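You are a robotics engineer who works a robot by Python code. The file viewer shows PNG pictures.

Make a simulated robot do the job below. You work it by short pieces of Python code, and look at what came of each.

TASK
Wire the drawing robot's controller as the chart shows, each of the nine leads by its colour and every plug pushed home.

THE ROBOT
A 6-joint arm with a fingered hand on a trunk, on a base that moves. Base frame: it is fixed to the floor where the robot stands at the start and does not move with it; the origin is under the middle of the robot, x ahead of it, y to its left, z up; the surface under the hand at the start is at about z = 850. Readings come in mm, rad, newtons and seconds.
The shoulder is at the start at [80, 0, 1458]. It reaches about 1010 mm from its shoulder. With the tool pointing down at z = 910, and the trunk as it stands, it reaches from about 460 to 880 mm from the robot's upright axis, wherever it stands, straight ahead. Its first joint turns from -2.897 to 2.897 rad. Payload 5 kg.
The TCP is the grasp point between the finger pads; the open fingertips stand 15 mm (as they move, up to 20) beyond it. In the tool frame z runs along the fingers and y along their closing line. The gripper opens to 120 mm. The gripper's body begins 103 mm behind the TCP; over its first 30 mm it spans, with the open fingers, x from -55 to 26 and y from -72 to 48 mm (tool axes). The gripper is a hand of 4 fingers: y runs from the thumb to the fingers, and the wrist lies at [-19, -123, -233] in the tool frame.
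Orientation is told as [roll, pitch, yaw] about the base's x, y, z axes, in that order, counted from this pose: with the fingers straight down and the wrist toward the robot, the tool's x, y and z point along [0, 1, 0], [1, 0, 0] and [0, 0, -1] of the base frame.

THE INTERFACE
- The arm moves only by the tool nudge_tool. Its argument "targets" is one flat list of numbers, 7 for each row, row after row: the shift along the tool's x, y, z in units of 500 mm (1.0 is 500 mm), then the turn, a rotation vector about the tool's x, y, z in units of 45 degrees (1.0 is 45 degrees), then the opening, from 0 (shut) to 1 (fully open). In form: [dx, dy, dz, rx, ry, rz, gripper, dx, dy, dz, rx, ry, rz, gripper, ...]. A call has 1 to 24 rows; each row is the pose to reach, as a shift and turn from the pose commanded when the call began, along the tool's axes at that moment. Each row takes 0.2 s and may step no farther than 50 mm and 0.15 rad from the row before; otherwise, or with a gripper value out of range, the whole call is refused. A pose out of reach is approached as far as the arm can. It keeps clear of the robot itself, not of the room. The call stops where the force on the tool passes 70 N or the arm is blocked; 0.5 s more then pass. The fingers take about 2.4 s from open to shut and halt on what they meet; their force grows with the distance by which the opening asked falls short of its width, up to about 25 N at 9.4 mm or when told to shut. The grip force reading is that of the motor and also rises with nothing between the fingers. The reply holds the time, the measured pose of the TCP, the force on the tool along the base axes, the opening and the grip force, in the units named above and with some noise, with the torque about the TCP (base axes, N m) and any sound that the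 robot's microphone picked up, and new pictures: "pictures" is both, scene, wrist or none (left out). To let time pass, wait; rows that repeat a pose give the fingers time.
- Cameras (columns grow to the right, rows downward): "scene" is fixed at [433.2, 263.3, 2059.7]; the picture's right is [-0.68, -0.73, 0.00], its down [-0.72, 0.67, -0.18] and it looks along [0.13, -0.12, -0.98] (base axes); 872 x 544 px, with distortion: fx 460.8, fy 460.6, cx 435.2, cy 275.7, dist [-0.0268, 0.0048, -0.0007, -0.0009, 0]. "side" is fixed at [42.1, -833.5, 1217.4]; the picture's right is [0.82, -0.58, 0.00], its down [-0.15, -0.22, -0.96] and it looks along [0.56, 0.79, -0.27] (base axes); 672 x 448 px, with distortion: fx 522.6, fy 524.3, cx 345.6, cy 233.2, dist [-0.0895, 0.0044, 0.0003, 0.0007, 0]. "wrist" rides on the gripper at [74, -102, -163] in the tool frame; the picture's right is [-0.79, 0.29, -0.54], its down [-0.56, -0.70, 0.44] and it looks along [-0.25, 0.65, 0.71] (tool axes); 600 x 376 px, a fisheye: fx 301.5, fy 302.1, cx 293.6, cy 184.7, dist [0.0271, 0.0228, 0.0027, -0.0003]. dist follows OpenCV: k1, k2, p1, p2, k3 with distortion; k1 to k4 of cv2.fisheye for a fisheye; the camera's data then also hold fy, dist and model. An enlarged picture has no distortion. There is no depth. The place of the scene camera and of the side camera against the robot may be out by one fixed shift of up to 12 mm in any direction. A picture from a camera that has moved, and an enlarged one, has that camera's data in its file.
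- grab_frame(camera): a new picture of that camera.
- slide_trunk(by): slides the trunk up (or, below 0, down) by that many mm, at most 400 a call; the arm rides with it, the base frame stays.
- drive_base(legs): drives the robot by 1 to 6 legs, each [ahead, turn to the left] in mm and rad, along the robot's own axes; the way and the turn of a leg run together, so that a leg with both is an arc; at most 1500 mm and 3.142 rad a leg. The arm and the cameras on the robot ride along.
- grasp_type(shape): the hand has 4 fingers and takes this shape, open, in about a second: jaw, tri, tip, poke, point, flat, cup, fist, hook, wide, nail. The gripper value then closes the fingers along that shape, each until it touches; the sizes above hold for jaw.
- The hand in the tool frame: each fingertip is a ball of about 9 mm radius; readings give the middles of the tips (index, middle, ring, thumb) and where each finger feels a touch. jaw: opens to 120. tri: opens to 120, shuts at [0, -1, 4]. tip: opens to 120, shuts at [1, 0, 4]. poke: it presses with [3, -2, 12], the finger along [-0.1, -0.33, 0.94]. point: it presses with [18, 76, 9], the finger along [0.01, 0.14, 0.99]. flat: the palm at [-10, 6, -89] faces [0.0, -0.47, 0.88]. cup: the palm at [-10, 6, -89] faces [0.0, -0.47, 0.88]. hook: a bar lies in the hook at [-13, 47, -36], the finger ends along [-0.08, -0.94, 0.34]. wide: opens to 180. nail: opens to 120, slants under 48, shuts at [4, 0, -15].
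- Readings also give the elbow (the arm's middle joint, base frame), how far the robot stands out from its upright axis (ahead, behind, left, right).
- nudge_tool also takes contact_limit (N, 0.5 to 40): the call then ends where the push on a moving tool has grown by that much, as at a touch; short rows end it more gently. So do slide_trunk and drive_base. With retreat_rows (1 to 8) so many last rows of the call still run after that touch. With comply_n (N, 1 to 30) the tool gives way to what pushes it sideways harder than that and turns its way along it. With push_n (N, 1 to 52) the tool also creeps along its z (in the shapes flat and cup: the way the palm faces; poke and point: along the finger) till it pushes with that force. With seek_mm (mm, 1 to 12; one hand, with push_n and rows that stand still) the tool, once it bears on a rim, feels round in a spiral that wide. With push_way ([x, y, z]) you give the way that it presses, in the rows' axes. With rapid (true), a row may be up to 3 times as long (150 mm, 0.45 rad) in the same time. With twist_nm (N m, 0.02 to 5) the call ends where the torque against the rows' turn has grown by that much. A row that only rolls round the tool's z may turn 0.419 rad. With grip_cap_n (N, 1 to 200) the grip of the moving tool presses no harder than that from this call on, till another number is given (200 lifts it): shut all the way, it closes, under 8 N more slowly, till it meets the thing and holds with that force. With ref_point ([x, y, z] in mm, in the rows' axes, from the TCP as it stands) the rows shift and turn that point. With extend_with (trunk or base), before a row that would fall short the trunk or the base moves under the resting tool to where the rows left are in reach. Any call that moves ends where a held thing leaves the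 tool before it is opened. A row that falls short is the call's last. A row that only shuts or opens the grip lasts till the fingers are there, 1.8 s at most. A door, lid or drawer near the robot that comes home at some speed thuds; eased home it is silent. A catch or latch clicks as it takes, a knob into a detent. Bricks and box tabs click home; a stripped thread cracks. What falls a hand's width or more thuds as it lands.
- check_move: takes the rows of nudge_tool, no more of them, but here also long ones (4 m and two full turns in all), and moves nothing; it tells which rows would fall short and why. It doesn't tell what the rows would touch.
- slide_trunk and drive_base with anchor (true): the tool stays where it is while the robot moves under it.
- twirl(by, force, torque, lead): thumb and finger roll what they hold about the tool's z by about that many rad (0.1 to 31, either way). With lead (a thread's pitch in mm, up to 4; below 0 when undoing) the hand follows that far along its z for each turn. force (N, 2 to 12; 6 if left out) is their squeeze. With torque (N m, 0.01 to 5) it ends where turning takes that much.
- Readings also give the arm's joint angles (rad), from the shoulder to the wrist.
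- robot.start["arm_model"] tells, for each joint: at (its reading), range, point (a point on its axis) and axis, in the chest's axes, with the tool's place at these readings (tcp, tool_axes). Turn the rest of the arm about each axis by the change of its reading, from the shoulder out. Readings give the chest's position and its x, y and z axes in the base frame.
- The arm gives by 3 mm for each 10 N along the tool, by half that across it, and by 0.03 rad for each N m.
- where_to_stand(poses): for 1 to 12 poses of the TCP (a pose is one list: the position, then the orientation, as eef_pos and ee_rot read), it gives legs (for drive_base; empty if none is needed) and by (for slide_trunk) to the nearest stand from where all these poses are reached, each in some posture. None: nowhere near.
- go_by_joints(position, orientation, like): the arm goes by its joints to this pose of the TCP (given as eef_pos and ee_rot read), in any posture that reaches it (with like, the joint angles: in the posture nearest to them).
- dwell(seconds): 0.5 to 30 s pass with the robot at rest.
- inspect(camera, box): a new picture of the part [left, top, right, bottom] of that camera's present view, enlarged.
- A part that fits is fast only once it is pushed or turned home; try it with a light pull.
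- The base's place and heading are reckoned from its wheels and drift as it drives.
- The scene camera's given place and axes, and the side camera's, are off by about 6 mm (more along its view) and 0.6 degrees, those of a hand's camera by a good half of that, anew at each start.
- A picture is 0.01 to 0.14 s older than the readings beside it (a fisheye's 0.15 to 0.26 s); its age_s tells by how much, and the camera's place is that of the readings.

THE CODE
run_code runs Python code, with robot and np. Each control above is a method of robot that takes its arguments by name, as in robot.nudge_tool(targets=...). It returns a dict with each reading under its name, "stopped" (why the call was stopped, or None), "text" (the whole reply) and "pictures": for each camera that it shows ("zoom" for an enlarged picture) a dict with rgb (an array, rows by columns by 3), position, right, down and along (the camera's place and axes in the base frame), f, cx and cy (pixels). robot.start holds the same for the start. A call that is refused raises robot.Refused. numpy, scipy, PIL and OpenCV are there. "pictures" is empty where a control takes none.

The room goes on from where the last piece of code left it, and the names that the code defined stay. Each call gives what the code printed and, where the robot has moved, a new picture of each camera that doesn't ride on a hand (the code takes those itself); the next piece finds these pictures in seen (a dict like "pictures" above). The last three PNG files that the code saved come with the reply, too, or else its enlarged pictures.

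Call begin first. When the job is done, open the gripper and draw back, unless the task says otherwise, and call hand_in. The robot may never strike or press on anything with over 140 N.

Request:
begin()

```text
The code runs in /workdir/runs/start0.
time_s: 0.0
eef_pos: [621.8, 350.7, 1237.3]
ee_rot: [0.001, 0.0, 0.0]
contact_force: [0.7, -0.5, -0.4]
torque: [0.01, 0.0, 0.0]
finger_gap: 119.6
gripper_force: 0.1
shape: jaw
fingertips: [[8.0, 68.2, 4.5], [-14.3, 69.0, 5.1], [-35.9, 69.4, 0.4], [-0.1, -69.0, 2.4]]
joint angles: [-0.67, 0.806, 0.0, 1.772, -0.424, -2.007, 0.375]
elbow: [333.1, 198.0, 1202.2]
trunk travel left (down, up): [-737.0, 103.0]
robot x, y, heading: [0.9, 1.5, -0.0]
stands out: [714.0, 296.0, 443.0, 338.0]
chest position: [1.5, -0.5, 1457.5]
chest axes: [[1.0, 0.0, -0.0001], [0.0, 1.0, -0.0001], [0.0001, 0.0001, 1.0]]
at 0 s; pictures: scene, side
```

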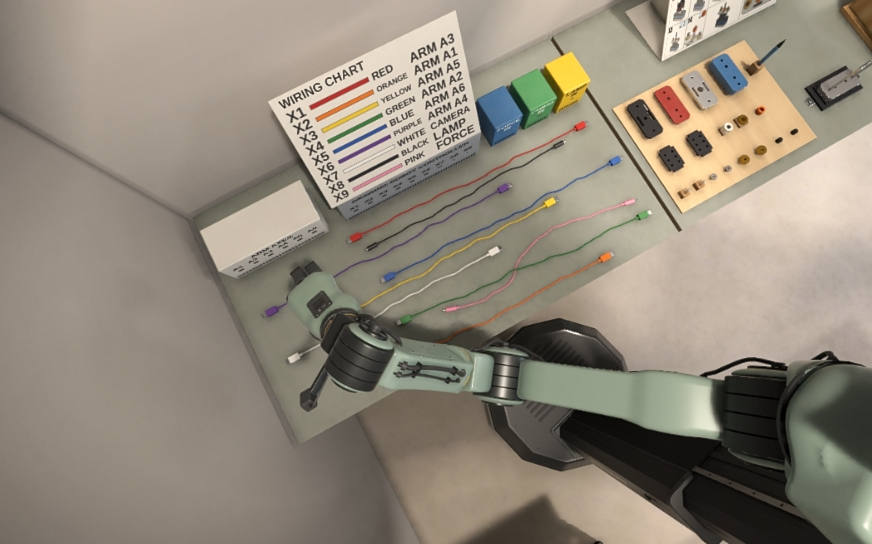

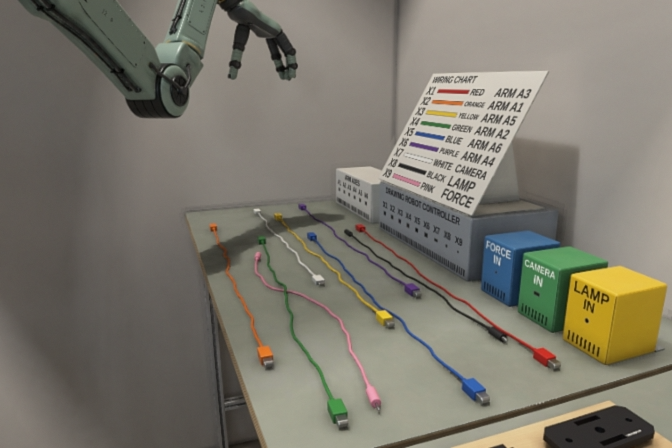

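```python
print(robot.start.keys())
print(robot.start['arm_model'])
print(robot.start['text'])
import os
from PIL import Image
def save(p,name):
    Image.fromarray(np.asarray(p['rgb']).astype(np.uint8)).save(name)
r=robot.inspect(camera='scene',box=[260,0,500,230]); save(r['pictures']['zoom'],'a.png'); print({k:v for k,v in r['pictures']['zoom'].items() if k!='rgb'}, r['pictures']['zoom']['rgb'].shape)
r=robot.inspect(camera='side',box=[320,150,500,290]); save(r['pictures']['zoom'],'b.png')
r=robot.grab_frame(camera='wrist'); print(r['pictures'].keys()); save(r['pictures']['wrist'],'c.png'); print({k:v for k,v in r['pictures']['wrist'].items() if k!='rgb'})
```

```text
dict_keys(['stopped', 'text', 'time_s', 'eef_pos', 'ee_rot', 'contact_force', 'torque', 'finger_gap', 'gripper_force', 'shape', 'fingertips', 'joint angles', 'elbow', 'trunk travel left (down, up)', 'robot x, y, heading', 'stands out', 'chest position', 'chest axes', 'pictures', 'arm_model'])
{'at': [-0.67021, 0.80634, 0.0, 1.77133, -0.42499, -2.00748, 0.37525], 'range': [[-2.86234, 2.86234], [-1.15192, 2.16421], [0.0, 0.0], [0.03491, 2.56563], [-2.86234, 2.86234], [-2.00713, 2.00713], [-3.00197, 3.00197]], 'point': [[79.8, -0.2, 105.1], [79.9, -0.2, 0.1], [148.9, 54.6, -84.4], [331.2, 199.0, -253.7], [402.4, 255.4, -182.4], [499.2, 332.1, 12.9], [541.3, 332.1, -43.0]], 'axis': [[0.0001, 0.0001, -1.0], [0.6211, -0.7837, 0.0], [0.0, 0.0, 0.0], [0.6211, -0.7837, 0.0], [0.4188, 0.3319, 0.8453], [0.2928, -0.9305, 0.2203], [0.6018, 0.0003, -0.7986]], 'slides': [False, False, False, False, False, False, False], 'tcp': [622.1, 351.6, -220.1], 'tool_axes': [[-0.0001, 1.0, 0.0003], [1.0, 0.0001, 0.0], [0.0, 0.0003, -1.0]]}
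time_s: 0.0
eef_pos: [621.8, 350.7, 1237.3]
ee_rot: [0.001, 0.0, 0.0]
contact_force: [0.7, -0.5, -0.4]
torque: [0.01, 0.0, 0.0]
finger_gap: 119.6
gripper_force: 0.1
shape: jaw
fingertips: [[8.0, 68.2, 4.5], [-14.3, 69.0, 5.1], [-35.9, 69.4, 0.4], [-0.1, -69.0, 2.4]]
joint angles: [-0.67, 0.806, 0.0, 1.772, -0.424, -2.007, 0.375]
elbow: [333.1, 198.0, 1202.2]
trunk travel left (down, up): [-737.0, 103.0]
robot x, y, heading: [0.9, 1.5, -0.0]
stands out: [714.0, 296.0, 443.0, 338.0]
chest position: [1.5, -0.5, 1457.5]
chest axes: [[1.0, 0.0, -0.0001], [0.0, 1.0, -0.0001], [0.0001, 0.0001, 1.0]]
{'position': array([ 433.2,  263.3, 2059.7]), 'right': array([-0.6828, -0.7306,  0.    ]), 'down': array([-0.7187,  0.6716, -0.1802]), 'along': array([ 0.1317, -0.123 , -0.9836]), 'f': 1077.7, 'cx': 566.1, 'cy': 651.7, 'age_s': 0.072} (545, 872, 3)
dict_keys(['wrist'])
{'position': array([ 520. ,  425.1, 1400.7]), 'right': array([ 0.289 , -0.789 ,  0.5422]), 'down': array([-0.6994, -0.5607, -0.4432]), 'along': array([ 0.6536, -0.2512, -0.7139]), 'f': 301.5, 'cx': 293.6, 'cy': 184.7, 'fy': 302.1, 'dist': array([ 0.0271,  0.0228,  0.0027, -0.0003]), 'model': 'fisheye', 'age_s': 0.17}
at 0 s; pictures: a.png, b.png, c.png
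```

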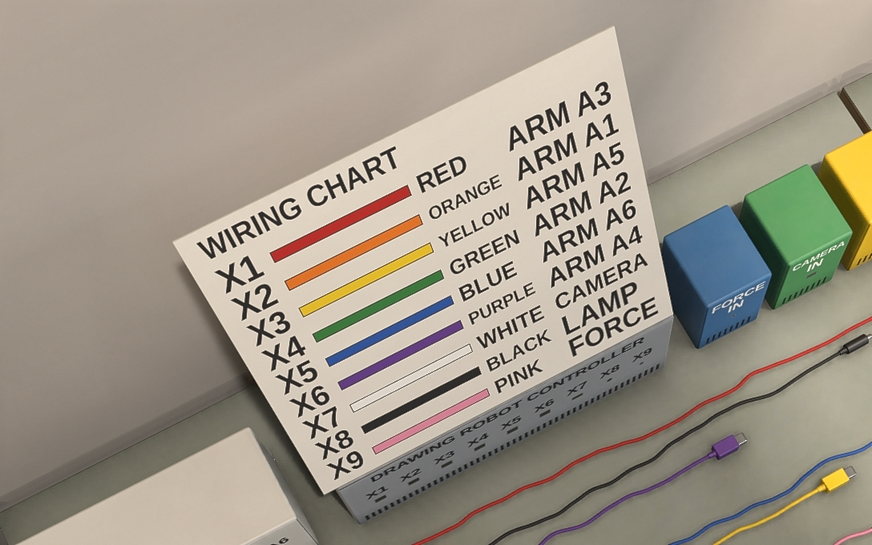

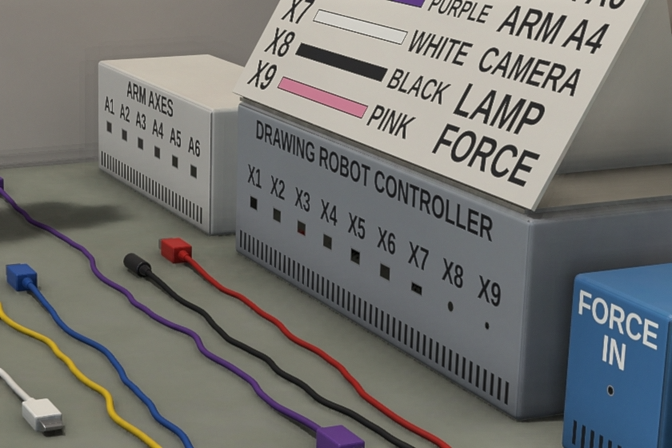

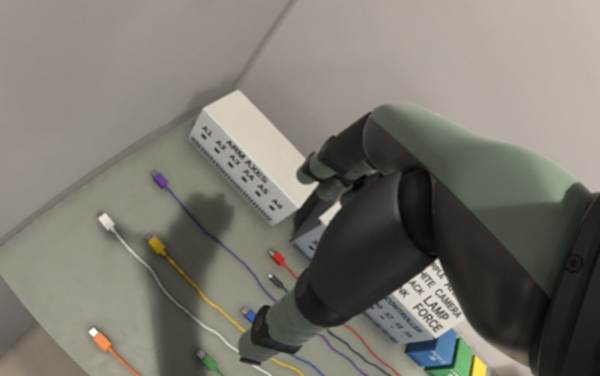

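```python
def zoom(cam,box,name=None):
    r=robot.inspect(camera=cam,box=box); p=r['pictures']['zoom']
    if name: save(p,name)
    return p
z1=zoom('side',[230,330,400,443],'a.png')
z2=zoom('side',[440,290,610,420],'b.png')
z3=zoom('side',[372,185,484,260],'c.png')
```

```text
at 0 s; pictures: a.png, b.png, c.png
```

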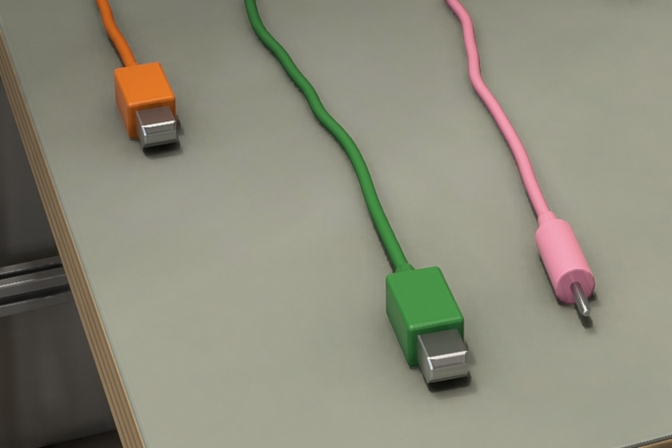

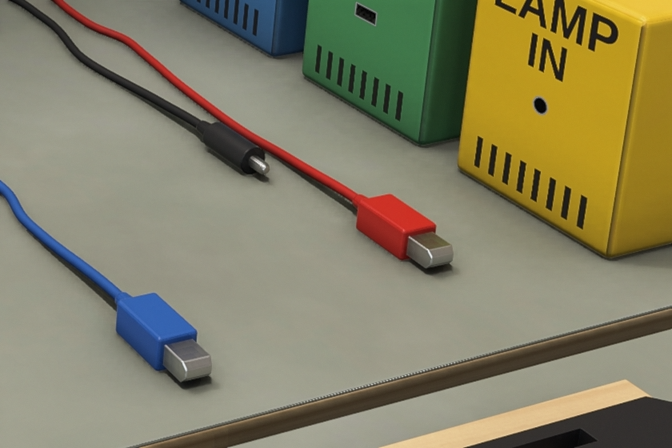

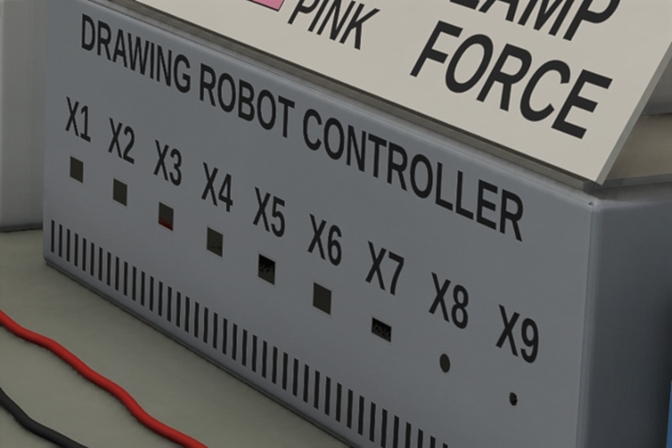

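```python
z4=zoom('scene',[520,105,665,196],'a.png')
z5=zoom('scene',[520,185,665,276],'b.png')
z6=zoom('scene',[330,225,490,325],'c.png')
```

```text
at 0 s; pictures: a.png, b.png, c.png
```

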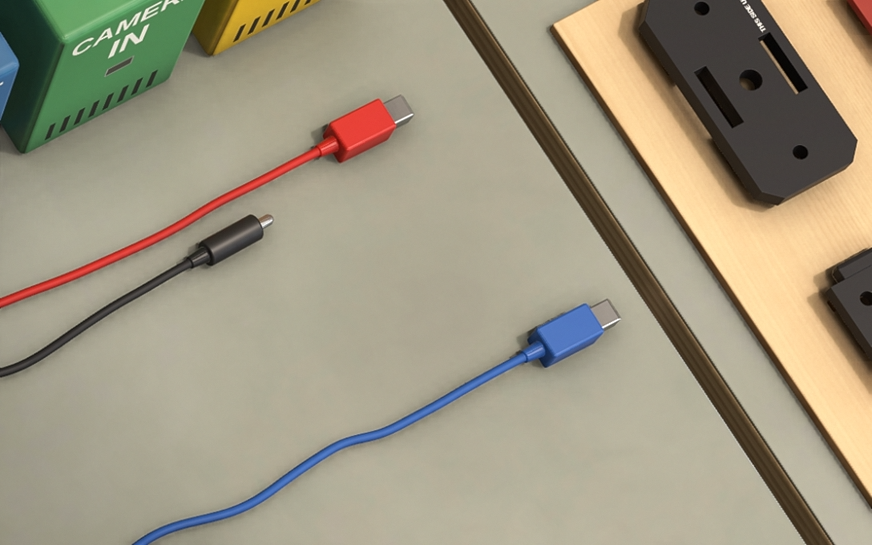

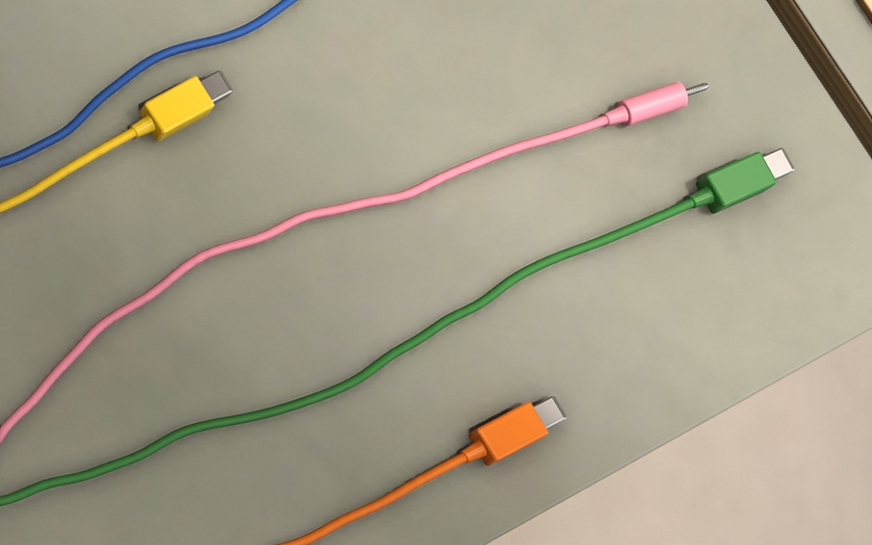

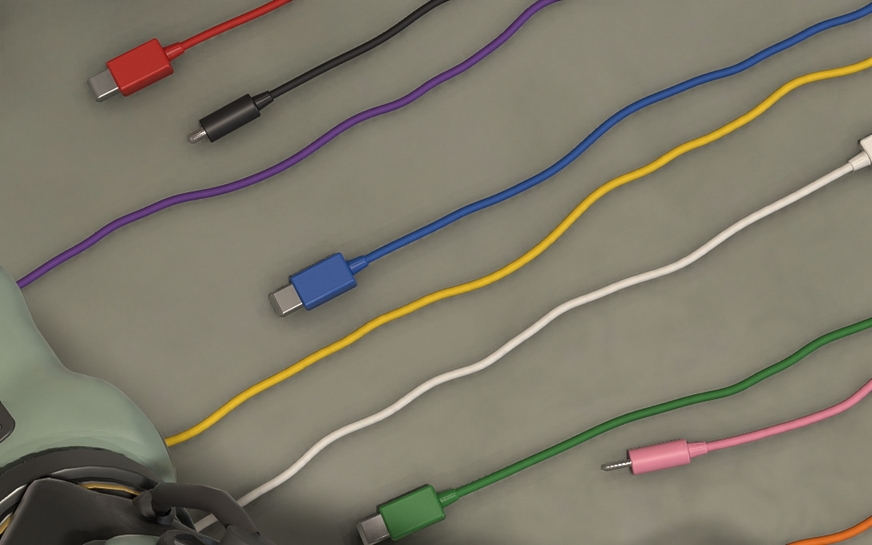

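```python
import cv2
from scipy.spatial.transform import Rotation as Rot
np.set_printoptions(precision=2,suppress=True,linewidth=160)
S0=robot.start['pictures']
for k in S0: print(k,{a:b for a,b in S0[k].items() if a!='rgb'})
def camR(p):
    M=np.array([p['right'],p['down'],p['along']],float)
    U,_,Vt=np.linalg.svd(M); return U@Vt
def ray(p,uv):
    uv=np.array(uv,float).reshape(-1,1,2)
    K=np.array([[p['f'],0,p['cx']],[0,p.get('fy',p['f']),p['cy']],[0,0,1]],float)
    if p.get('model')=='fisheye':
        n=cv2.fisheye.undistortPoints(uv,K,np.array(p['dist'],float))
    elif 'dist' in p:
        n=cv2.undistortPoints(uv,K,np.array(p['dist'],float))
    else:
        n=(uv-[p['cx'],p['cy']])/[p['f'],p.get('fy',p['f'])]
    n=n.reshape(-1,2); d=np.c_[n,np.ones(len(n))]@camR(p)
    return d/np.linalg.norm(d,axis=1)[:,None]
def onz(p,uv,z):
    d=ray(p,uv); o=np.array(p['position'],float)
    return (o+d*((z-o[2])/d[:,2])[:,None]).squeeze()
def onplane(p,uv,pt,n):
    d=ray(p,uv); o=np.array(p['position'],float); n=np.array(n,float)
    return (o+d*(((np.array(pt)-o)@n)/(d@n))[:,None]).squeeze()
def proj(p,X):
    X=np.array(X,float).reshape(-1,3); c=(X-p['position'])@camR(p).T
    K=np.array([[p['f'],0,p['cx']],[0,p.get('fy',p['f']),p['cy']],[0,0,1]],float)
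    if p.get('model')=='fisheye':
        u=cv2.fisheye.projectPoints(c.reshape(-1,1,3),np.zeros(3),np.zeros(3),K,np.array(p['dist'],float))[0]
    else:
        u=cv2.projectPoints(c,np.zeros(3),np.zeros(3),K,np.array(p.get('dist',np.zeros(5)),float))[0]
    return u.reshape(-1,2).squeeze()
def tri(obs):
    A=np.zeros((3,3));b=np.zeros(3);L=[]
    for p,uv in obs:
        d=ray(p,uv)[0];o=np.array(p['position'],float);M=np.eye(3)-np.outer(d,d);A+=M;b+=M@o;L.append((M,o))
    X=np.linalg.solve(A,b); return X,np.array([np.linalg.norm(M@(X-o)) for M,o in L])
sc=S0['scene'];sd=S0['side']
ends={'red':[(354,238),(580,127)],'black':[(373,245),(558,145)],'purple':[(271,312),(504,188)],'blue':[(389,277),(615,161)],'yellow':[None,(550,202)],'white':[(294,358),(494,251)],'pink':[(451,309),(628,202)],'green':[(405,320),(643,215)],'orange':[None,(605,257)]}
for k,v in ends.items(): print(k,[onz(sc,u,858) if u else None for u in v])
for n,u in dict(tl=(192,217),bl=(297,445),br=(680,231),tr=(553,38),c1=(346,220),c2=(477,156),a1=(237,279),a2=(328,231)).items(): print(n,onz(sc,u,850))
print(tri([(z4,(361,127)),(z2,(397,215))]))
print(tri([(z4,(568,332)),(z2,(157,318))]))
print(tri([(z5,(742,178)),(z1,(425,298))]))
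print(tri([(z5,(513,430)),(z1,(144,85))]))
print('camera in',tri([(z4,(118,67)),(z2,(366,14))]))
```

```text
scene {'position': array([ 433.2,  263.3, 2059.7]), 'right': array([-0.68, -0.73,  0.  ]), 'down': array([-0.72,  0.67, -0.18]), 'along': array([ 0.13, -0.12, -0.98]), 'f': 460.8, 'cx': 435.2, 'cy': 275.7, 'fy': 460.6, 'dist': array([-0.03,  0.  , -0.  , -0.  ,  0.  ]), 'model': 'radial', 'age_s': 0.072}
wrist {'position': array([ 520. ,  425.1, 1400.7]), 'right': array([ 0.29, -0.79,  0.54]), 'down': array([-0.7 , -0.56, -0.44]), 'along': array([ 0.65, -0.25, -0.71]), 'f': 301.5, 'cx': 293.6, 'cy': 184.7, 'fy': 302.1, 'dist': array([ 0.03,  0.02,  0.  , -0.  ]), 'model': 'fisheye', 'age_s': 0.17}
side {'position': array([  42.1, -833.5, 1217.4]), 'right': array([ 0.82, -0.58,  0.  ]), 'down': array([-0.15, -0.22, -0.96]), 'along': array([ 0.56,  0.79, -0.27]), 'f': 522.6, 'cx': 345.6, 'cy': 233.2, 'fy': 524.3, 'dist': array([-0.09,  0.  ,  0.  ,  0.  ,  0.  ]), 'model': 'radial', 'age_s': 0.099}
red [array([818.78, 202.27, 858.  ]), array([ 626.74, -479.54,  858.  ])]
black [array([769.31, 177.77, 858.  ]), array([ 631.14, -393.94,  858.  ])]
purple [array([817.05, 493.51, 858.  ]), array([ 644.05, -192.89,  858.  ])]
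blue [array([675.09, 204.85, 858.  ]), array([ 488.85, -476.9 ,  858.  ])]
yellow [None, array([ 529.27, -256.86,  858.  ])]
white [array([684.66, 525.75, 858.  ]), array([535.65, -48.06, 858.  ])]
pink [array([501.05, 143.32, 858.  ]), array([ 382.56, -414.7 ,  858.  ])]
green [array([562.  , 250.69, 858.  ]), array([ 329.11, -417.5 ,  858.  ])]
orange [None, array([ 320.15, -254.65,  858.  ])]
tl [1171.47  488.58  850.  ]
bl [515.78 661.42 850.  ]
br [ 227.7  -463.26  850.  ]
tr [ 880.77 -635.07  850.  ]
c1 [874.52 184.36 850.  ]
c2 [ 764.64 -207.14  850.  ]
a1 [950.49 505.64 850.  ]
a2 [884.53 240.61 850.  ]
(array([ 626.79, -473.78,  873.58]), array([0.53, 0.53]))
(array([ 489.19, -469.17,  873.28]), array([0.06, 0.06]))
(array([ 329.46, -410.08,  874.22]), array([0.48, 0.48]))
(array([ 320.12, -248.96,  874.86]), array([0.65, 0.65]))
camera in (array([ 717.68, -390.31,  912.02]), array([0.93, 0.93]))
at 0 s; pictures: none, as the robot has not moved
```

```python
R0=np.array([[0,1,0],[1,0,0],[0,0,-1.]]).T
def rpy2R(e): return Rot.from_euler('xyz',e).as_matrix()@R0
def R2rpy(R): return Rot.from_matrix(R@R0.T).as_euler('xyz')
AM=robot.start['arm_model']
Q0=np.array(AM['at']);PT=np.array(AM['point']);AX=np.array(AM['axis']);RNG=np.array(AM['range'])
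def fk(q,full=False):
    R=np.eye(3);t=np.zeros(3);pts=[];axs=[]
    for i in range(7):
        pts.append(R@PT[i]+t);axs.append(R@AX[i])
        if i==2: continue
        Ri=cv2.Rodrigues(AX[i]/np.linalg.norm(AX[i])*(q[i]-Q0[i]))[0]
        t=t+R@(PT[i]-Ri@PT[i]);R=R@Ri
    p=R@np.array(AM['tcp'])+t;Rt=R@np.array(AM['tool_axes']).T
    return (p,Rt,np.array(pts),np.array(axs)) if full else (p,Rt)
last=robot.start
r=robot.grasp_type(shape='tip');print(r['text']);last=r
za=zoom('side',[180,0,330,100],'a.png')
r=robot.nudge_tool(targets=[0,0,0,0,0,0,0.18],pictures='wrist');print(r['text']);last=r
save(r['pictures']['wrist'],'b.png')
za=zoom('side',[180,0,330,100],'c.png')
```

```text
time_s: 0.9
eef_pos: [621.6, 350.7, 1237.4]
ee_rot: [0.001, 0.0, 0.0]
contact_force: [-0.5, -0.5, -1.0]
torque: [0.0, 0.0, -0.01]
finger_gap: 115.9
gripper_force: 0.1
shape: tip
fingertips: [[-0.2, 64.2, 4.8], [-12.4, -4.5, -49.7], [-32.5, -7.7, -63.8], [-0.1, -69.6, 1.5]]
joint angles: [-0.67, 0.806, 0.0, 1.772, -0.426, -2.007, 0.375]
elbow: [333.1, 198.0, 1202.2]
trunk travel left (down, up): [-737.0, 103.0]
robot x, y, heading: [0.9, 1.5, -0.0]
stands out: [698.0, 296.0, 443.0, 338.0]
chest position: [1.4, -0.5, 1457.5]
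chest axes: [[1.0, 0.0, 0.0], [0.0, 1.0, -0.0001], [0.0, 0.0001, 1.0]]
time_s: 3.4
eef_pos: [621.8, 350.7, 1237.3]
ee_rot: [0.001, 0.0, 0.0]
contact_force: [-0.5, 1.3, -0.5]
mean force: [0.1, -0.06, -0.04]
torque: [0.0, 0.04, 0.02]
finger_gap: 21.4
gripper_force: 0.1
shape: tip
fingertips: [[0.9, 18.8, 5.1], [-13.0, -4.8, -55.6], [-33.0, -8.5, -64.7], [0.2, -21.5, 2.7]]
joint angles: [-0.67, 0.806, 0.0, 1.772, -0.424, -2.007, 0.375]
elbow: [333.1, 198.0, 1202.2]
joints allow a turn about the tool's z of: [0.0, -1.396]
trunk travel left (down, up): [-737.0, 103.0]
robot x, y, heading: [0.9, 1.5, -0.0]
stands out: [674.0, 296.0, 443.0, 338.0]
chest position: [1.5, -0.5, 1457.5]
chest axes: [[1.0, 0.0, -0.0001], [0.0, 1.0, -0.0001], [0.0001, 0.0001, 1.0]]
at 3 s; pictures: scene, side, a.png, b.png, c.png
```

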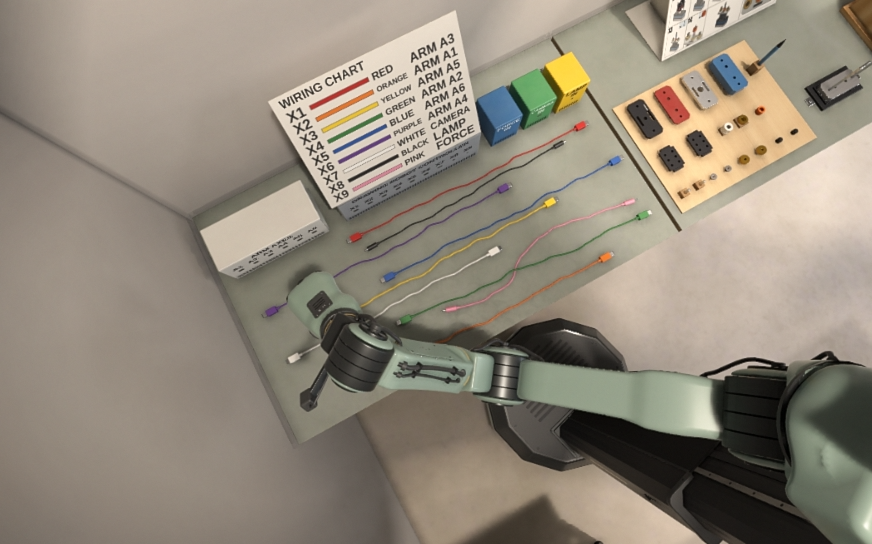

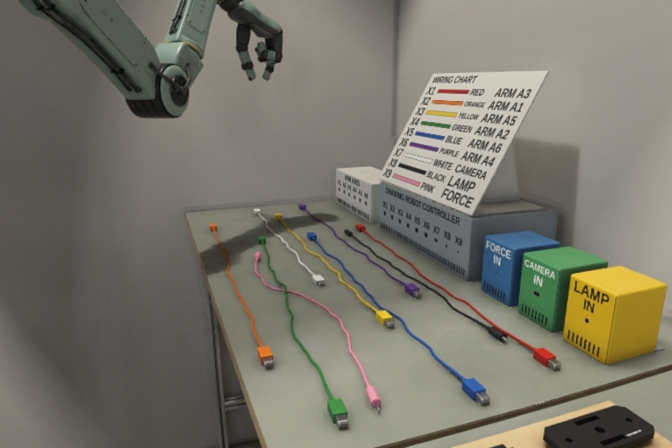

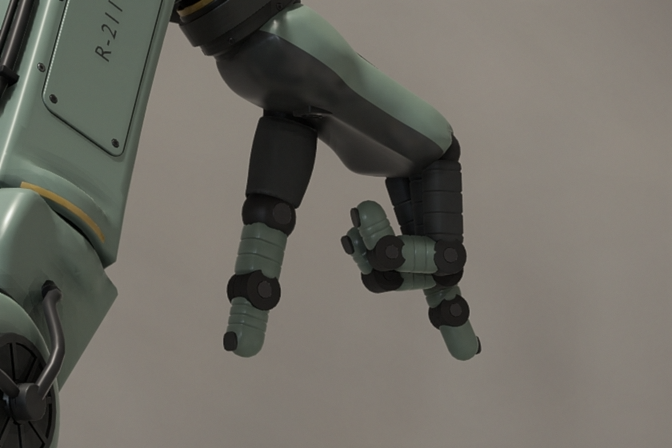

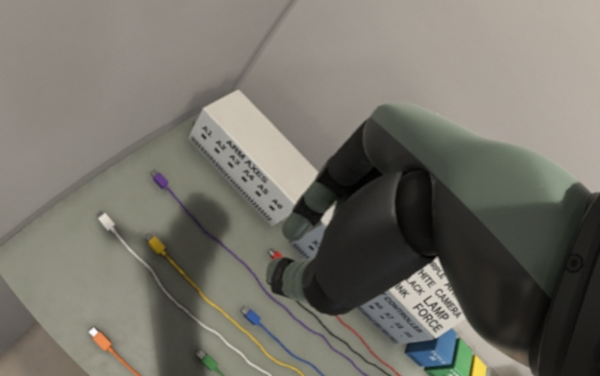

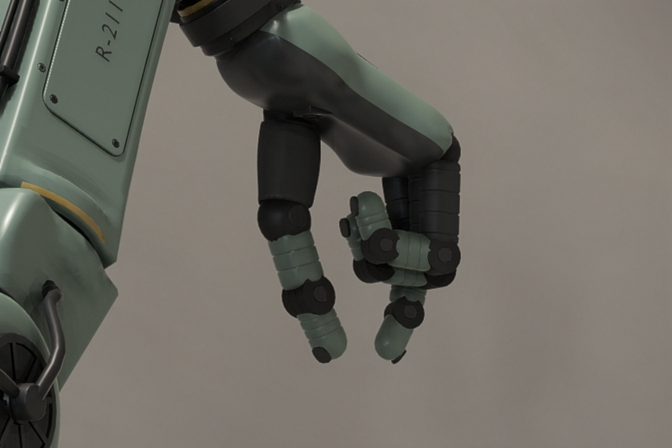

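```python
r=robot.grasp_type(shape='nail');print(r['fingertips'])
for g in (0.35,0.25,0.18):
    r=robot.nudge_tool(targets=[0,0,0,0,0,0,g],pictures='wrist');print(g,r['finger_gap'],r['fingertips']);last=r
save(r['pictures']['wrist'],'b.png')
za=zoom('side',[180,0,330,100],'a.png')
za=zoom('scene',[330,230,830,544],'c.png')
```

```text
[[2.0, 64.1, 5.5], [-11.5, -3.8, -55.8], [-33.0, -8.5, -64.7], [-0.3, -68.5, 2.4]]
0.35 42.9 [[2.6, 30.8, -15.1], [-11.5, -3.8, -55.8], [-33.0, -8.5, -64.7], [3.1, -31.5, -16.9]]
0.25 29.2 [[4.4, 23.9, -15.3], [-11.7, -4.2, -56.1], [-32.6, -7.5, -66.1], [2.3, -24.9, -17.4]]
0.18 21.4 [[3.9, 18.6, -15.0], [-11.0, -3.5, -56.9], [-32.6, -7.5, -66.1], [3.1, -19.9, -17.2]]
at 9 s; pictures: scene, side, b.png, a.png, c.png
```

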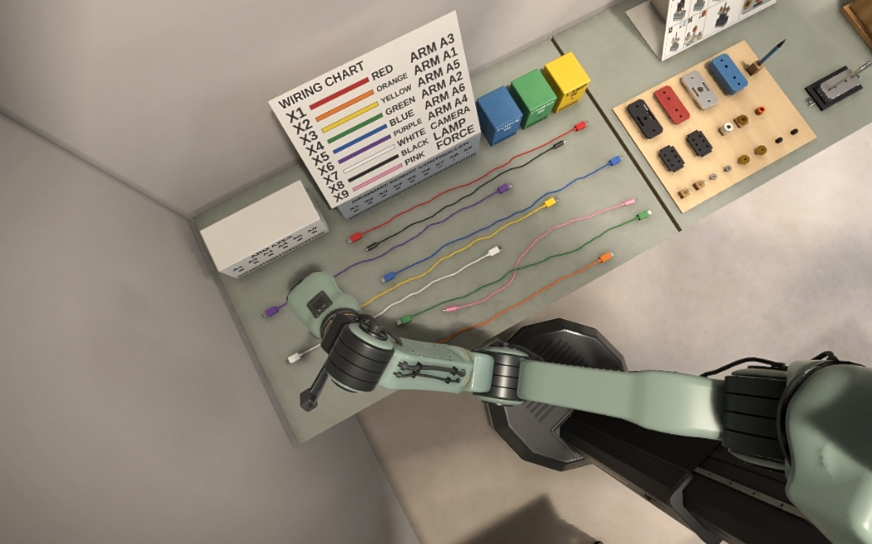

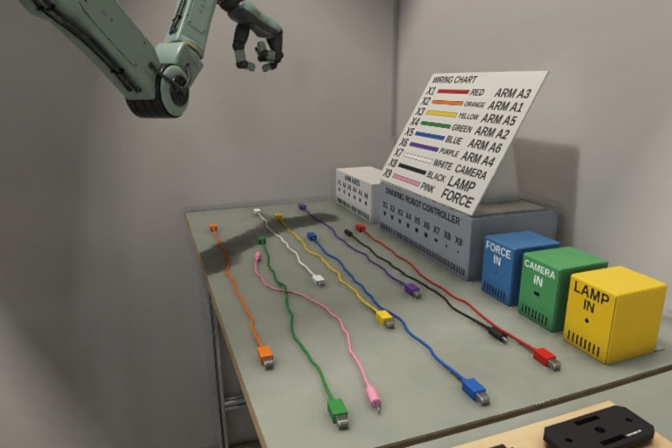

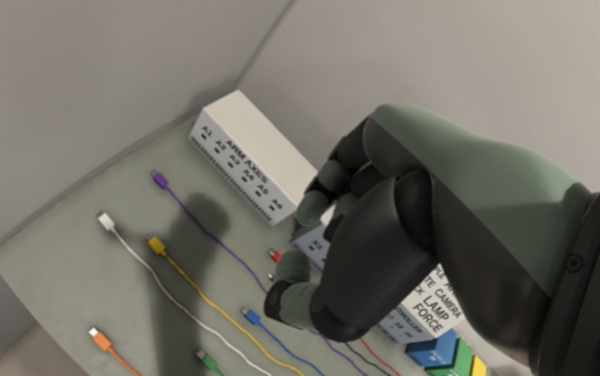

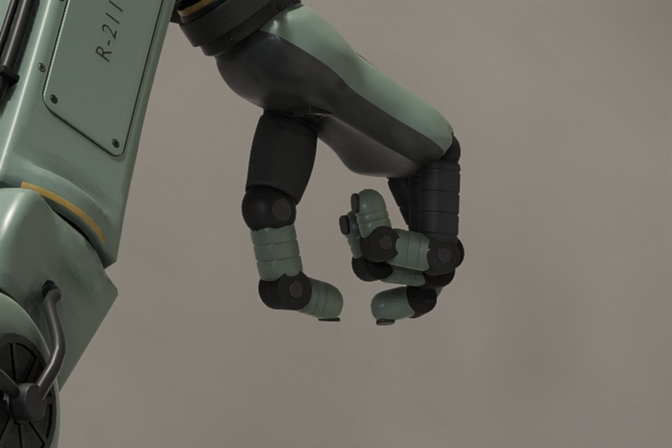

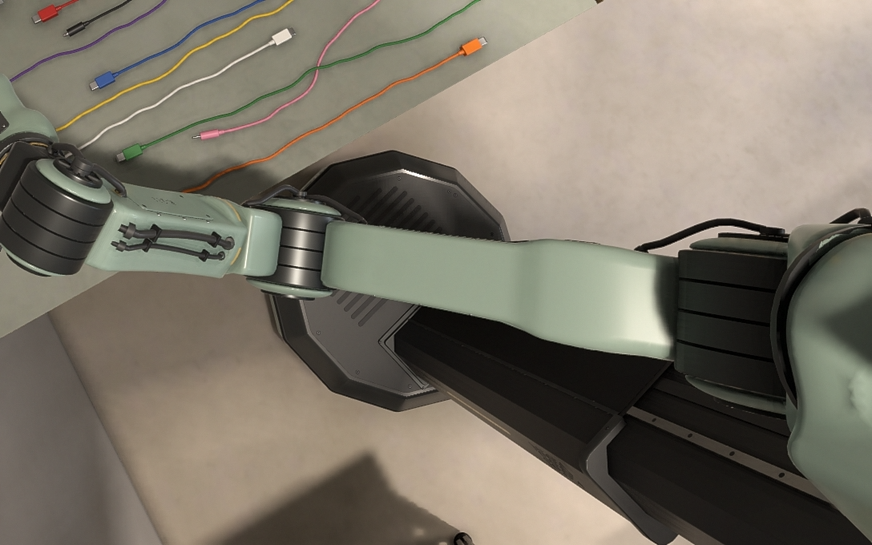

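```python
r=robot.grasp_type(shape='tip');last=r
print(repr(r['eef_pos']),repr(r['ee_rot']),type(r['eef_pos']))
TH=np.radians(-14.7)
def setframe(th):
    global TH,N,U,Z,TB
    TH=th;N=np.array([np.cos(th),np.sin(th),0]);U=np.array([-np.sin(th),np.cos(th),0]);Z=np.array([0,0,1.]);TB=np.array([N,U,Z]).T
setframe(TH)
def W(a,b,z): return TB@np.array([a,b,z],float)
def T(p): return np.array(p,float)@TB
def Rg(psi,tilt,roll=0):
    "nose heading psi (deg, from wall normal, + left), tilt (deg, fingers lean toward nose), roll about nose axis"
    h=np.cos(np.radians(psi))*N+np.sin(np.radians(psi))*U;t=np.radians(tilt)
    z=-Z*np.cos(t)+h*np.sin(t);x=h*np.cos(t)+Z*np.sin(t)
    return cv2.Rodrigues(h*np.radians(roll))[0]@np.array([x,np.cross(z,x),z]).T
def chest(r=None):
    r=r or last
    return np.array(r['chest position'],float),np.array(r['chest axes'],float).T
JI=[0,1,3,4,5,6]
def rv(R): return Rot.from_matrix(R).as_rotvec()
def ik(p,R,q,ch=None,it=60):
    cp,cR=ch or chest();p=cR.T@(p-cp);R=cR.T@R;q=np.array(q,float)
    for _ in range(it):
        pp,RR,pts,axs=fk(q,True);e=np.r_[p-pp,300*rv(R@RR.T)]
        if np.linalg.norm(e)<0.05:break
        J=np.array([np.r_[np.cross(axs[i],pp-pts[i]),300*axs[i]] for i in JI]).T
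        dq=np.linalg.solve(J.T@J+25*np.eye(6),J.T@e);dq*=min(1,0.4/np.abs(dq).max())
        q[JI]+=dq;q=np.clip(q,RNG[:,0],RNG[:,1])
    return q,np.linalg.norm(e)
def margin(q): return min(min(q[i]-RNG[i,0],RNG[i,1]-q[i]) for i in JI)
def ikall(p,R,ch=None):
    cp,cR=ch or chest();d=cR.T@(p-cp);a=-np.arctan2(d[1],d[0]-80);out=[]
    for q5 in (-2.2,-0.8,0.8,2.2):
        for q6 in (-1.2,1.2):
            for q7 in (-2,0,2):
                q,e=ik(p,R,[a,0.6,0,1.0,q5,q6,q7],ch,30)
                if e<0.5 and not any(np.abs(q-o).max()<0.05 for o in out): out.append(q)
    return out
def mkch(a,b,head,z):
    p=W(a,b,z);return p,Rot.from_euler('z',TH+np.radians(head)).as_matrix()
for nm,(a,b,z,psi,t) in dict(X9=(765,35,905,0,30),X1=(765,360,905,0,30),A1=(765,700,905,0,30),LAMP=(765,-300,905,0,30),redL=(740,400,860,90,30),blueR=(594,-338,860,-90,30),greenR=(424,-320,860,-90,30),greenL=(480,385,860,90,30)).items():
    for cz in (1457,1350):
        print(nm,cz,[q[JI] for q in ikall(W(a,b,z),Rg(psi,t),(np.array([0,0,cz]),np.eye(3)))])
```

```text
[621.8, 350.7, 1237.3] [0.001, 0.0, 0.0] <class 'list'>
X9 1457 [array([ 0.01,  0.5 ,  1.12, -0.77, -1.36,  2.06]), array([ 0.01,  0.5 ,  1.12,  2.37,  1.36, -1.08])]
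X9 1350 [array([ 0.01,  0.53,  1.39, -0.75, -1.58,  1.85]), array([ 0.01,  0.53,  1.39,  2.39,  1.58, -1.29])]
X1 1457 []
X1 1350 []
A1 1457 []
A1 1350 []
LAMP 1457 [array([ 0.6 ,  0.56,  1.02, -0.56, -0.96,  1.58]), array([ 0.6 ,  0.56,  1.02,  2.59,  0.96, -1.56])]
LAMP 1350 [array([ 0.6 ,  0.57,  1.31, -0.48, -1.23,  1.42]), array([ 0.6 ,  0.57,  1.31,  2.66,  1.23, -1.73])]
redL 1457 [array([-0.17,  0.61,  0.8 ,  0.2 , -0.62,  0.49])]
redL 1350 [array([-0.17,  0.57,  1.18,  0.14, -0.96,  0.58])]
blueR 1457 []
blueR 1350 [array([ 0.59,  0.91,  0.54, -0.66, -1.93,  2.9 ]), array([ 0.59,  0.91,  0.54,  2.48,  1.93, -0.24])]
greenR 1457 [array([ 0.67,  0.34,  1.24, -0.72, -1.98,  2.74]), array([ 0.67,  0.34,  1.24,  2.42,  1.98, -0.4 ])]
greenR 1350 []
greenL 1457 [array([-0.43, -0.04,  1.74, -0.1 , -0.89,  0.9 ])]
greenL 1350 [array([-0.44,  0.  ,  2.01, -0.08, -1.21,  0.87])]
at 10 s; pictures: scene, side
```

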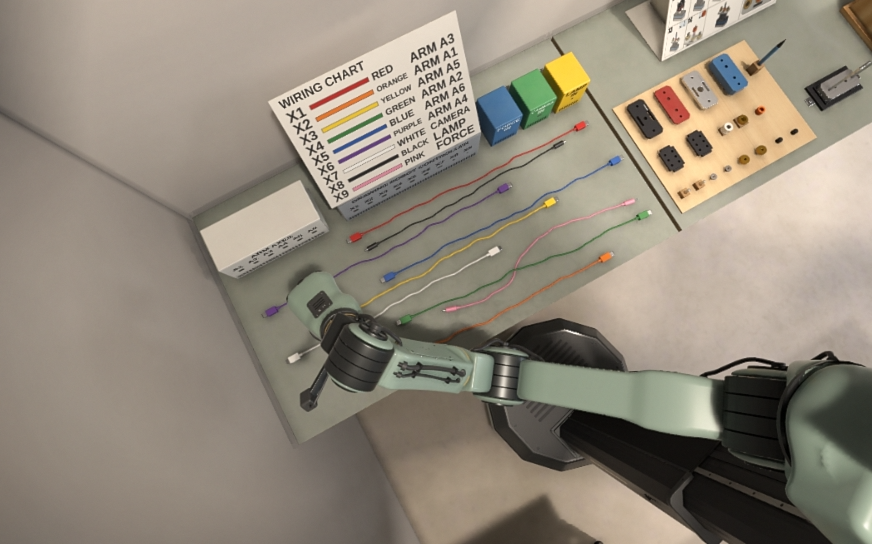

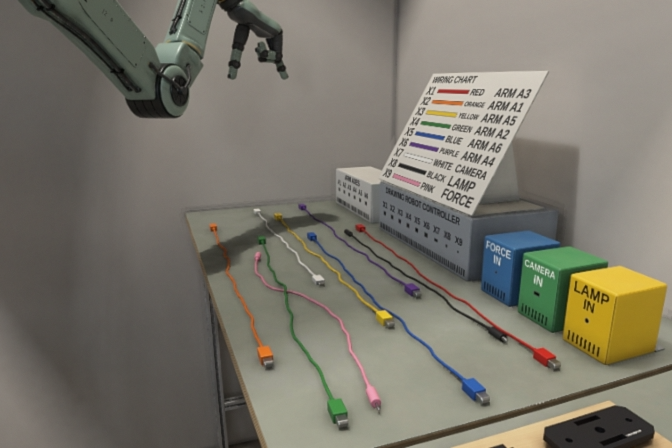

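```python
for n,(a,b) in dict(chartTL=((269,98),(433,72)),chartTR=((457,11),(548,71)),chartBR=((479,139),(471,216)),chartBL=((331,208),(381,172)),armTFL=((220,272),(336,169)),armTFR=((324,219),(376,182)),ctlBR=((477,156),(470,279)),lampTFL=((563,94),(571,274)),lampTFR=((591,80),(632,290)),lampBFR=((581,101),(621,366))).items():
    X,e=tri([(sc,a),(sd,b)]);print(n,T(X),e)
CMD=[np.array(last['eef_pos'],float),rpy2R(last['ee_rot'])];GR=[1.0]
def pose(r=None):
    r=r or last
    return np.array(r['eef_pos'],float),rpy2R(r['ee_rot'])
def sync(): CMD[0],CMD[1]=pose()
def brief(r=None,tag=''):
    r=r or last;p,R=pose(r)
    f=r.get('mean force',r['contact_force'])
    print(tag,'t=%.0f'%r['time_s'],'abz',T(p),'F',T(f),'gap',r['finger_gap'],'gf',r['gripper_force'],'q',np.array(r['joint angles'])[JI],'STOP: '+str(r['stopped']) if r['stopped'] else '')
def path(p0,R0_,p1,R1,step=40,rstep=0.12):
    w=rv(R0_.T@R1);n=int(max(1,np.ceil(np.linalg.norm(p1-p0)/step),np.ceil(np.linalg.norm(w)/rstep)))
    return [(p0+(p1-p0)*k/n,R0_@cv2.Rodrigues(w*k/n)[0]) for k in range(1,n+1)]
def rows(ps,g):
    p0,Rc=CMD;out=[]
    for k,(p,R) in enumerate(ps):
        out+=list(Rc.T@(p-p0)/500)+list(rv(Rc.T@R)/(np.pi/4))+[g[k] if hasattr(g,'__len__') else g]
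    return [float(x) for x in out]
def trace(ps,q=None,ch=None):
    q=np.array(last['joint angles']) if q is None else q;out=[]
    for p,R in ps:
        q2,e=ik(p,R,q,ch);out.append((q2,e,np.abs(q2-q).max()));q=q2
    return out
def run(ps,g=None,**kw):
    global last
    if g is None: g=GR[0]
    kw.setdefault('pictures','none')
    for i in range(0,len(ps),24):
        seg=ps[i:i+24];gg=g[i:i+24] if hasattr(g,'__len__') else g
        last=robot.nudge_tool(targets=rows(seg,gg),**kw)
        GR[0]=gg[-1] if hasattr(gg,'__len__') else gg
        if last['stopped']:
            sync();print('stopped:',last['stopped']);return last
        CMD[0],CMD[1]=seg[-1]
    return last
def go(p=None,R=None,g=None,step=40,rstep=0.12,force=False,**kw):
    p=CMD[0] if p is None else np.array(p,float);R=CMD[1] if R is None else R
    ps=path(CMD[0],CMD[1],p,R,step,rstep)
    tr=trace(ps)
    if not force and (max(t[1] for t in tr)>3 or max(t[2] for t in tr)>0.7):
        raise RuntimeError('path not reachable: '+str([(t[0][JI].round(2),round(t[1],1)) for t in tr if t[1]>3 or t[2]>0.7][:2]))
    return run(ps,g,**kw)
def wrist(name=None):
    global last
    r=robot.grab_frame(camera='wrist');p=r['pictures']['wrist']
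    if name: save(p,name)
    return p
r=robot.grab_frame(camera='wrist');print(r['text'])
```

```text
chartTL [ 936.31  409.75 1260.99] [1.27 1.27]
chartTR [ 940.58   -3.91 1252.02] [3.25 3.25]
chartBR [788.66   3.78 987.99] [9.55 9.55]
chartBL [ 790.64  411.31 1011.79] [7.52 7.52]
armTFL [782.63 720.08 978.66] [3.01 3.01]
armTFR [787.85 439.66 981.26] [9.26 9.26]
ctlBR [792.6   -4.49 868.03] [7.17 7.17]
lampTFL [ 796.87 -256.75  964.53] [1.36 1.36]
lampTFR [ 802.58 -348.71  968.58] [9.78 9.78]
lampBFR [ 801.22 -353.86  863.19] [8.5 8.5]
taken
at 12 s; pictures: none, as the robot has not moved
```

```python
go(W(540,250,1080),g=0.25);brief()
go(W(640,100,1020),Rg(0,30));brief();print(last['text'])
w=wrist('a.png')
```

```text
t=16 abz [ 543.03  250.81 1079.9 ] F [ 0.29  0.08 -0.1 ] gap 28.9 gf 0.2 q [-0.21  0.27  2.17 -0.13 -1.81  0.14] 
 t=20 abz [ 639.67  101.55 1019.4 ] F [-0.09 -0.44  0.1 ] gap 30.1 gf 0.0 q [-0.19  0.3   1.77 -0.83 -1.82  1.87] 
time_s: 20.0
eef_pos: [644.5, -64.1, 1019.4]
ee_rot: [0.529, 0.001, -1.83]
contact_force: [-0.2, -0.4, 0.1]
torque: [-0.02, -0.01, -0.01]
finger_gap: 30.1
gripper_force: 0.0
shape: tip
fingertips: [[0.9, 23.1, 5.1], [-10.4, -3.7, -55.8], [-32.9, -7.6, -64.4], [0.0, -24.3, 4.0]]
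joint angles: [-0.19, 0.304, 0.0, 1.772, -0.833, -1.817, 1.874]
elbow: [236.7, 33.2, 1082.0]
joints allow a turn about the tool's z of: [0.349, -3.665]
trunk travel left (down, up): [-737.0, 103.0]
robot x, y, heading: [0.9, 1.5, -0.0]
stands out: [668.0, 296.0, 338.0, 338.0]
chest position: [-0.5, 0.1, 1458.2]
chest axes: [[1.0, 0.0, 0.0], [0.0, 1.0, 0.0], [0.0, 0.0, 1.0]]
at 20 s; pictures: scene, side, a.png
```

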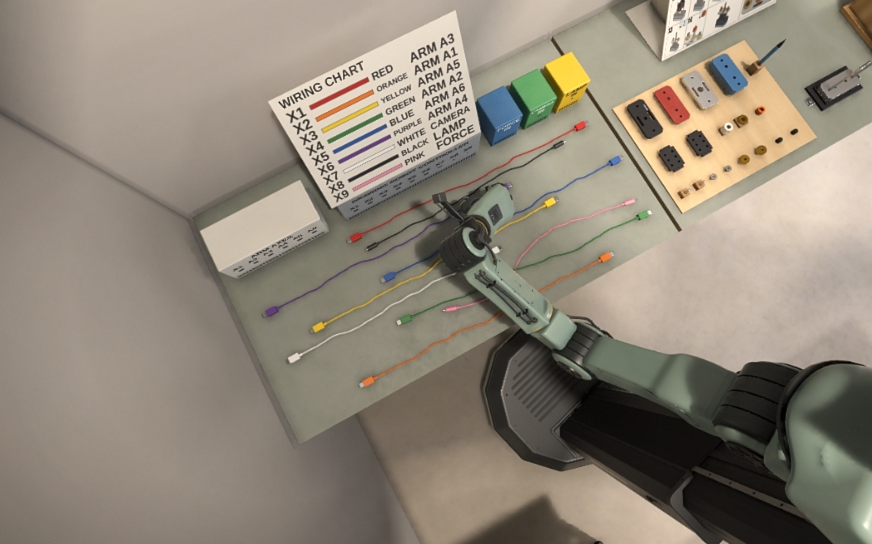

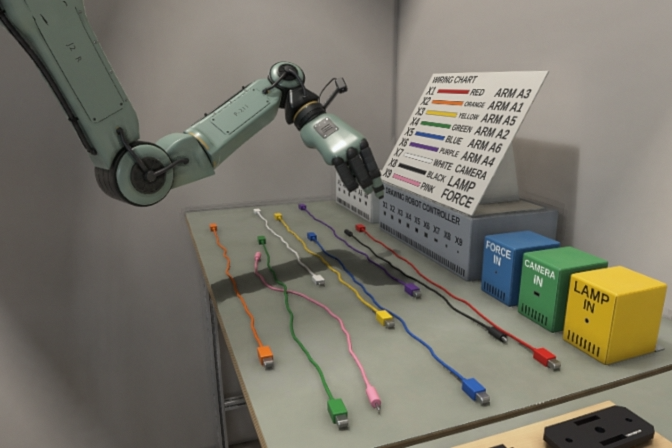

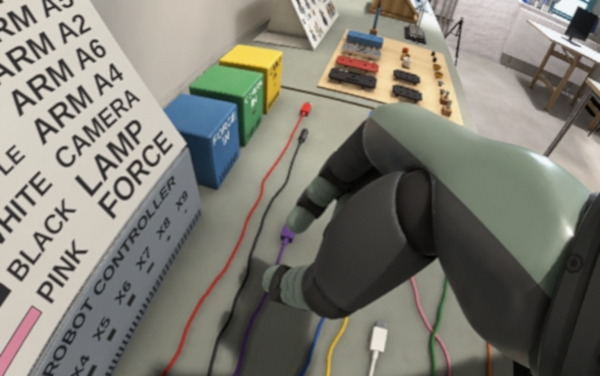

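```python
def look(X,half=50,name=None,cam='wrist',asp=1.6):
    p=robot.grab_frame(camera=cam)['pictures'][cam] if cam=='wrist' else S0[cam]
    u=proj(p,X);H,Wd=p['rgb'].shape[:2];hh=half/asp
    cx=np.clip(u[0],half,Wd-half);cy=np.clip(u[1],hh,H-hh)
    return zoom(cam,[float(cx-half),float(cy-hh),float(cx+half),float(cy+hh)],name)
Rv=Rg(75,0,-25)
print(T(Rv[:,2]))
go(W(660,20,960),Rv);brief()
w=wrist('a.png')
z=look(W(792,150,915),90,'b.png');print({k:v for k,v in z.items() if k!='rgb'},z['rgb'].shape);print({k:v for k,v in w.items() if k!='rgb'})
```

```text
[ 0.41 -0.11 -0.91]
 t=23 abz [661.27  18.82 961.4 ] F [ 1.22 -0.3  -0.1 ] gap 30.1 gf 0.1 q [ 0.16  0.01  1.88 -0.41 -0.87  0.45] 
{'position': array([ 540.9,   -4.8, 1065.8]), 'right': array([-0.36, -0.7 ,  0.62]), 'down': array([-0.66, -0.27, -0.7 ]), 'along': array([ 0.65, -0.66, -0.37]), 'f': 694.8, 'cx': 763.7, 'cy': 476.6, 'age_s': 0.194} (600, 600, 3)
{'position': array([ 540.9,   -4.8, 1065.8]), 'right': array([-0.36, -0.7 ,  0.62]), 'down': array([-0.66, -0.27, -0.7 ]), 'along': array([ 0.65, -0.66, -0.37]), 'f': 301.5, 'cx': 293.6, 'cy': 184.7, 'fy': 302.1, 'dist': array([ 0.03,  0.02,  0.  , -0.  ]), 'model': 'fisheye', 'age_s': 0.194}
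at 23 s; pictures: scene, side, a.png, b.png
```

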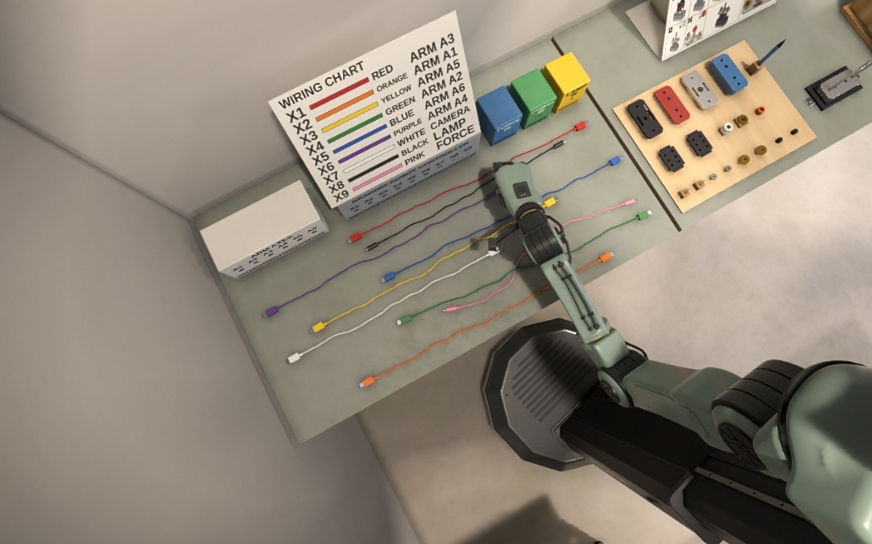

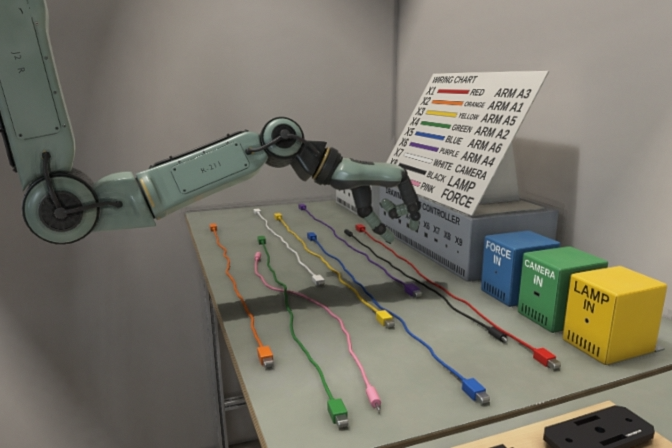

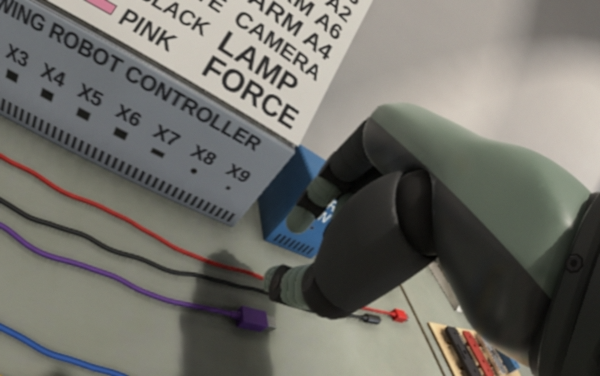

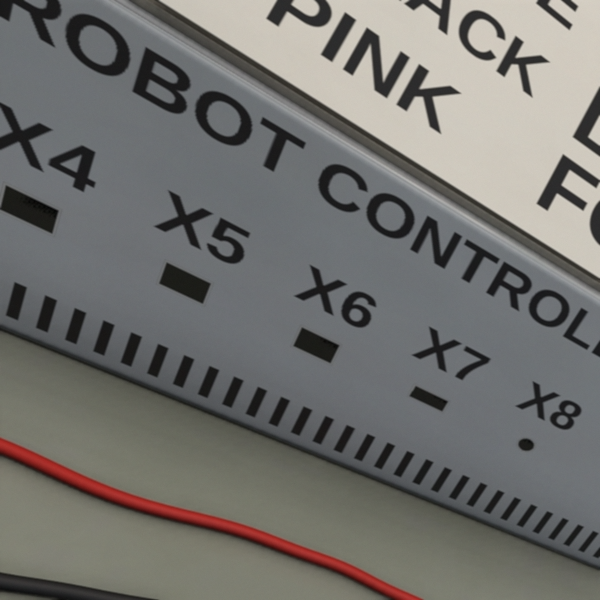

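```python
def rect(p,o,e1,e2,w,h,res=0.2,interp=cv2.INTER_LINEAR):
    "metric picture: o = middle, e1 = right, e2 = down"
    nx,ny=int(round(w/res)),int(round(h/res))
    xs=(np.arange(nx)-(nx-1)/2)*res;ys=(np.arange(ny)-(ny-1)/2)*res
    X=np.array(o)+xs[None,:,None]*np.array(e1)+ys[:,None,None]*np.array(e2)
    if 'dist' in p: u=proj(p,X.reshape(-1,3)).reshape(ny,nx,2)
    else:
        c=(X-p['position'])@camR(p).T;u=c[...,:2]/c[...,2:]*p['f']+[p['cx'],p['cy']]
    return cv2.remap(np.asarray(p['rgb']).astype(np.uint8),u[...,0].astype(np.float32),u[...,1].astype(np.float32),interp)
def sv(img,name): Image.fromarray(np.ascontiguousarray(img).astype(np.uint8)).save(name)
z2_=look(W(792,160,915),22,'a.png',asp=1);print(z2_['f'])
z3_=zoom('wrist',[225,290,285,350],'b.png')
sv(rect(z,W(792,160,925),-U,-Z,220,130,0.25),'c.png')
```

```text
2238.2
at 23 s; pictures: a.png, b.png, c.png
```

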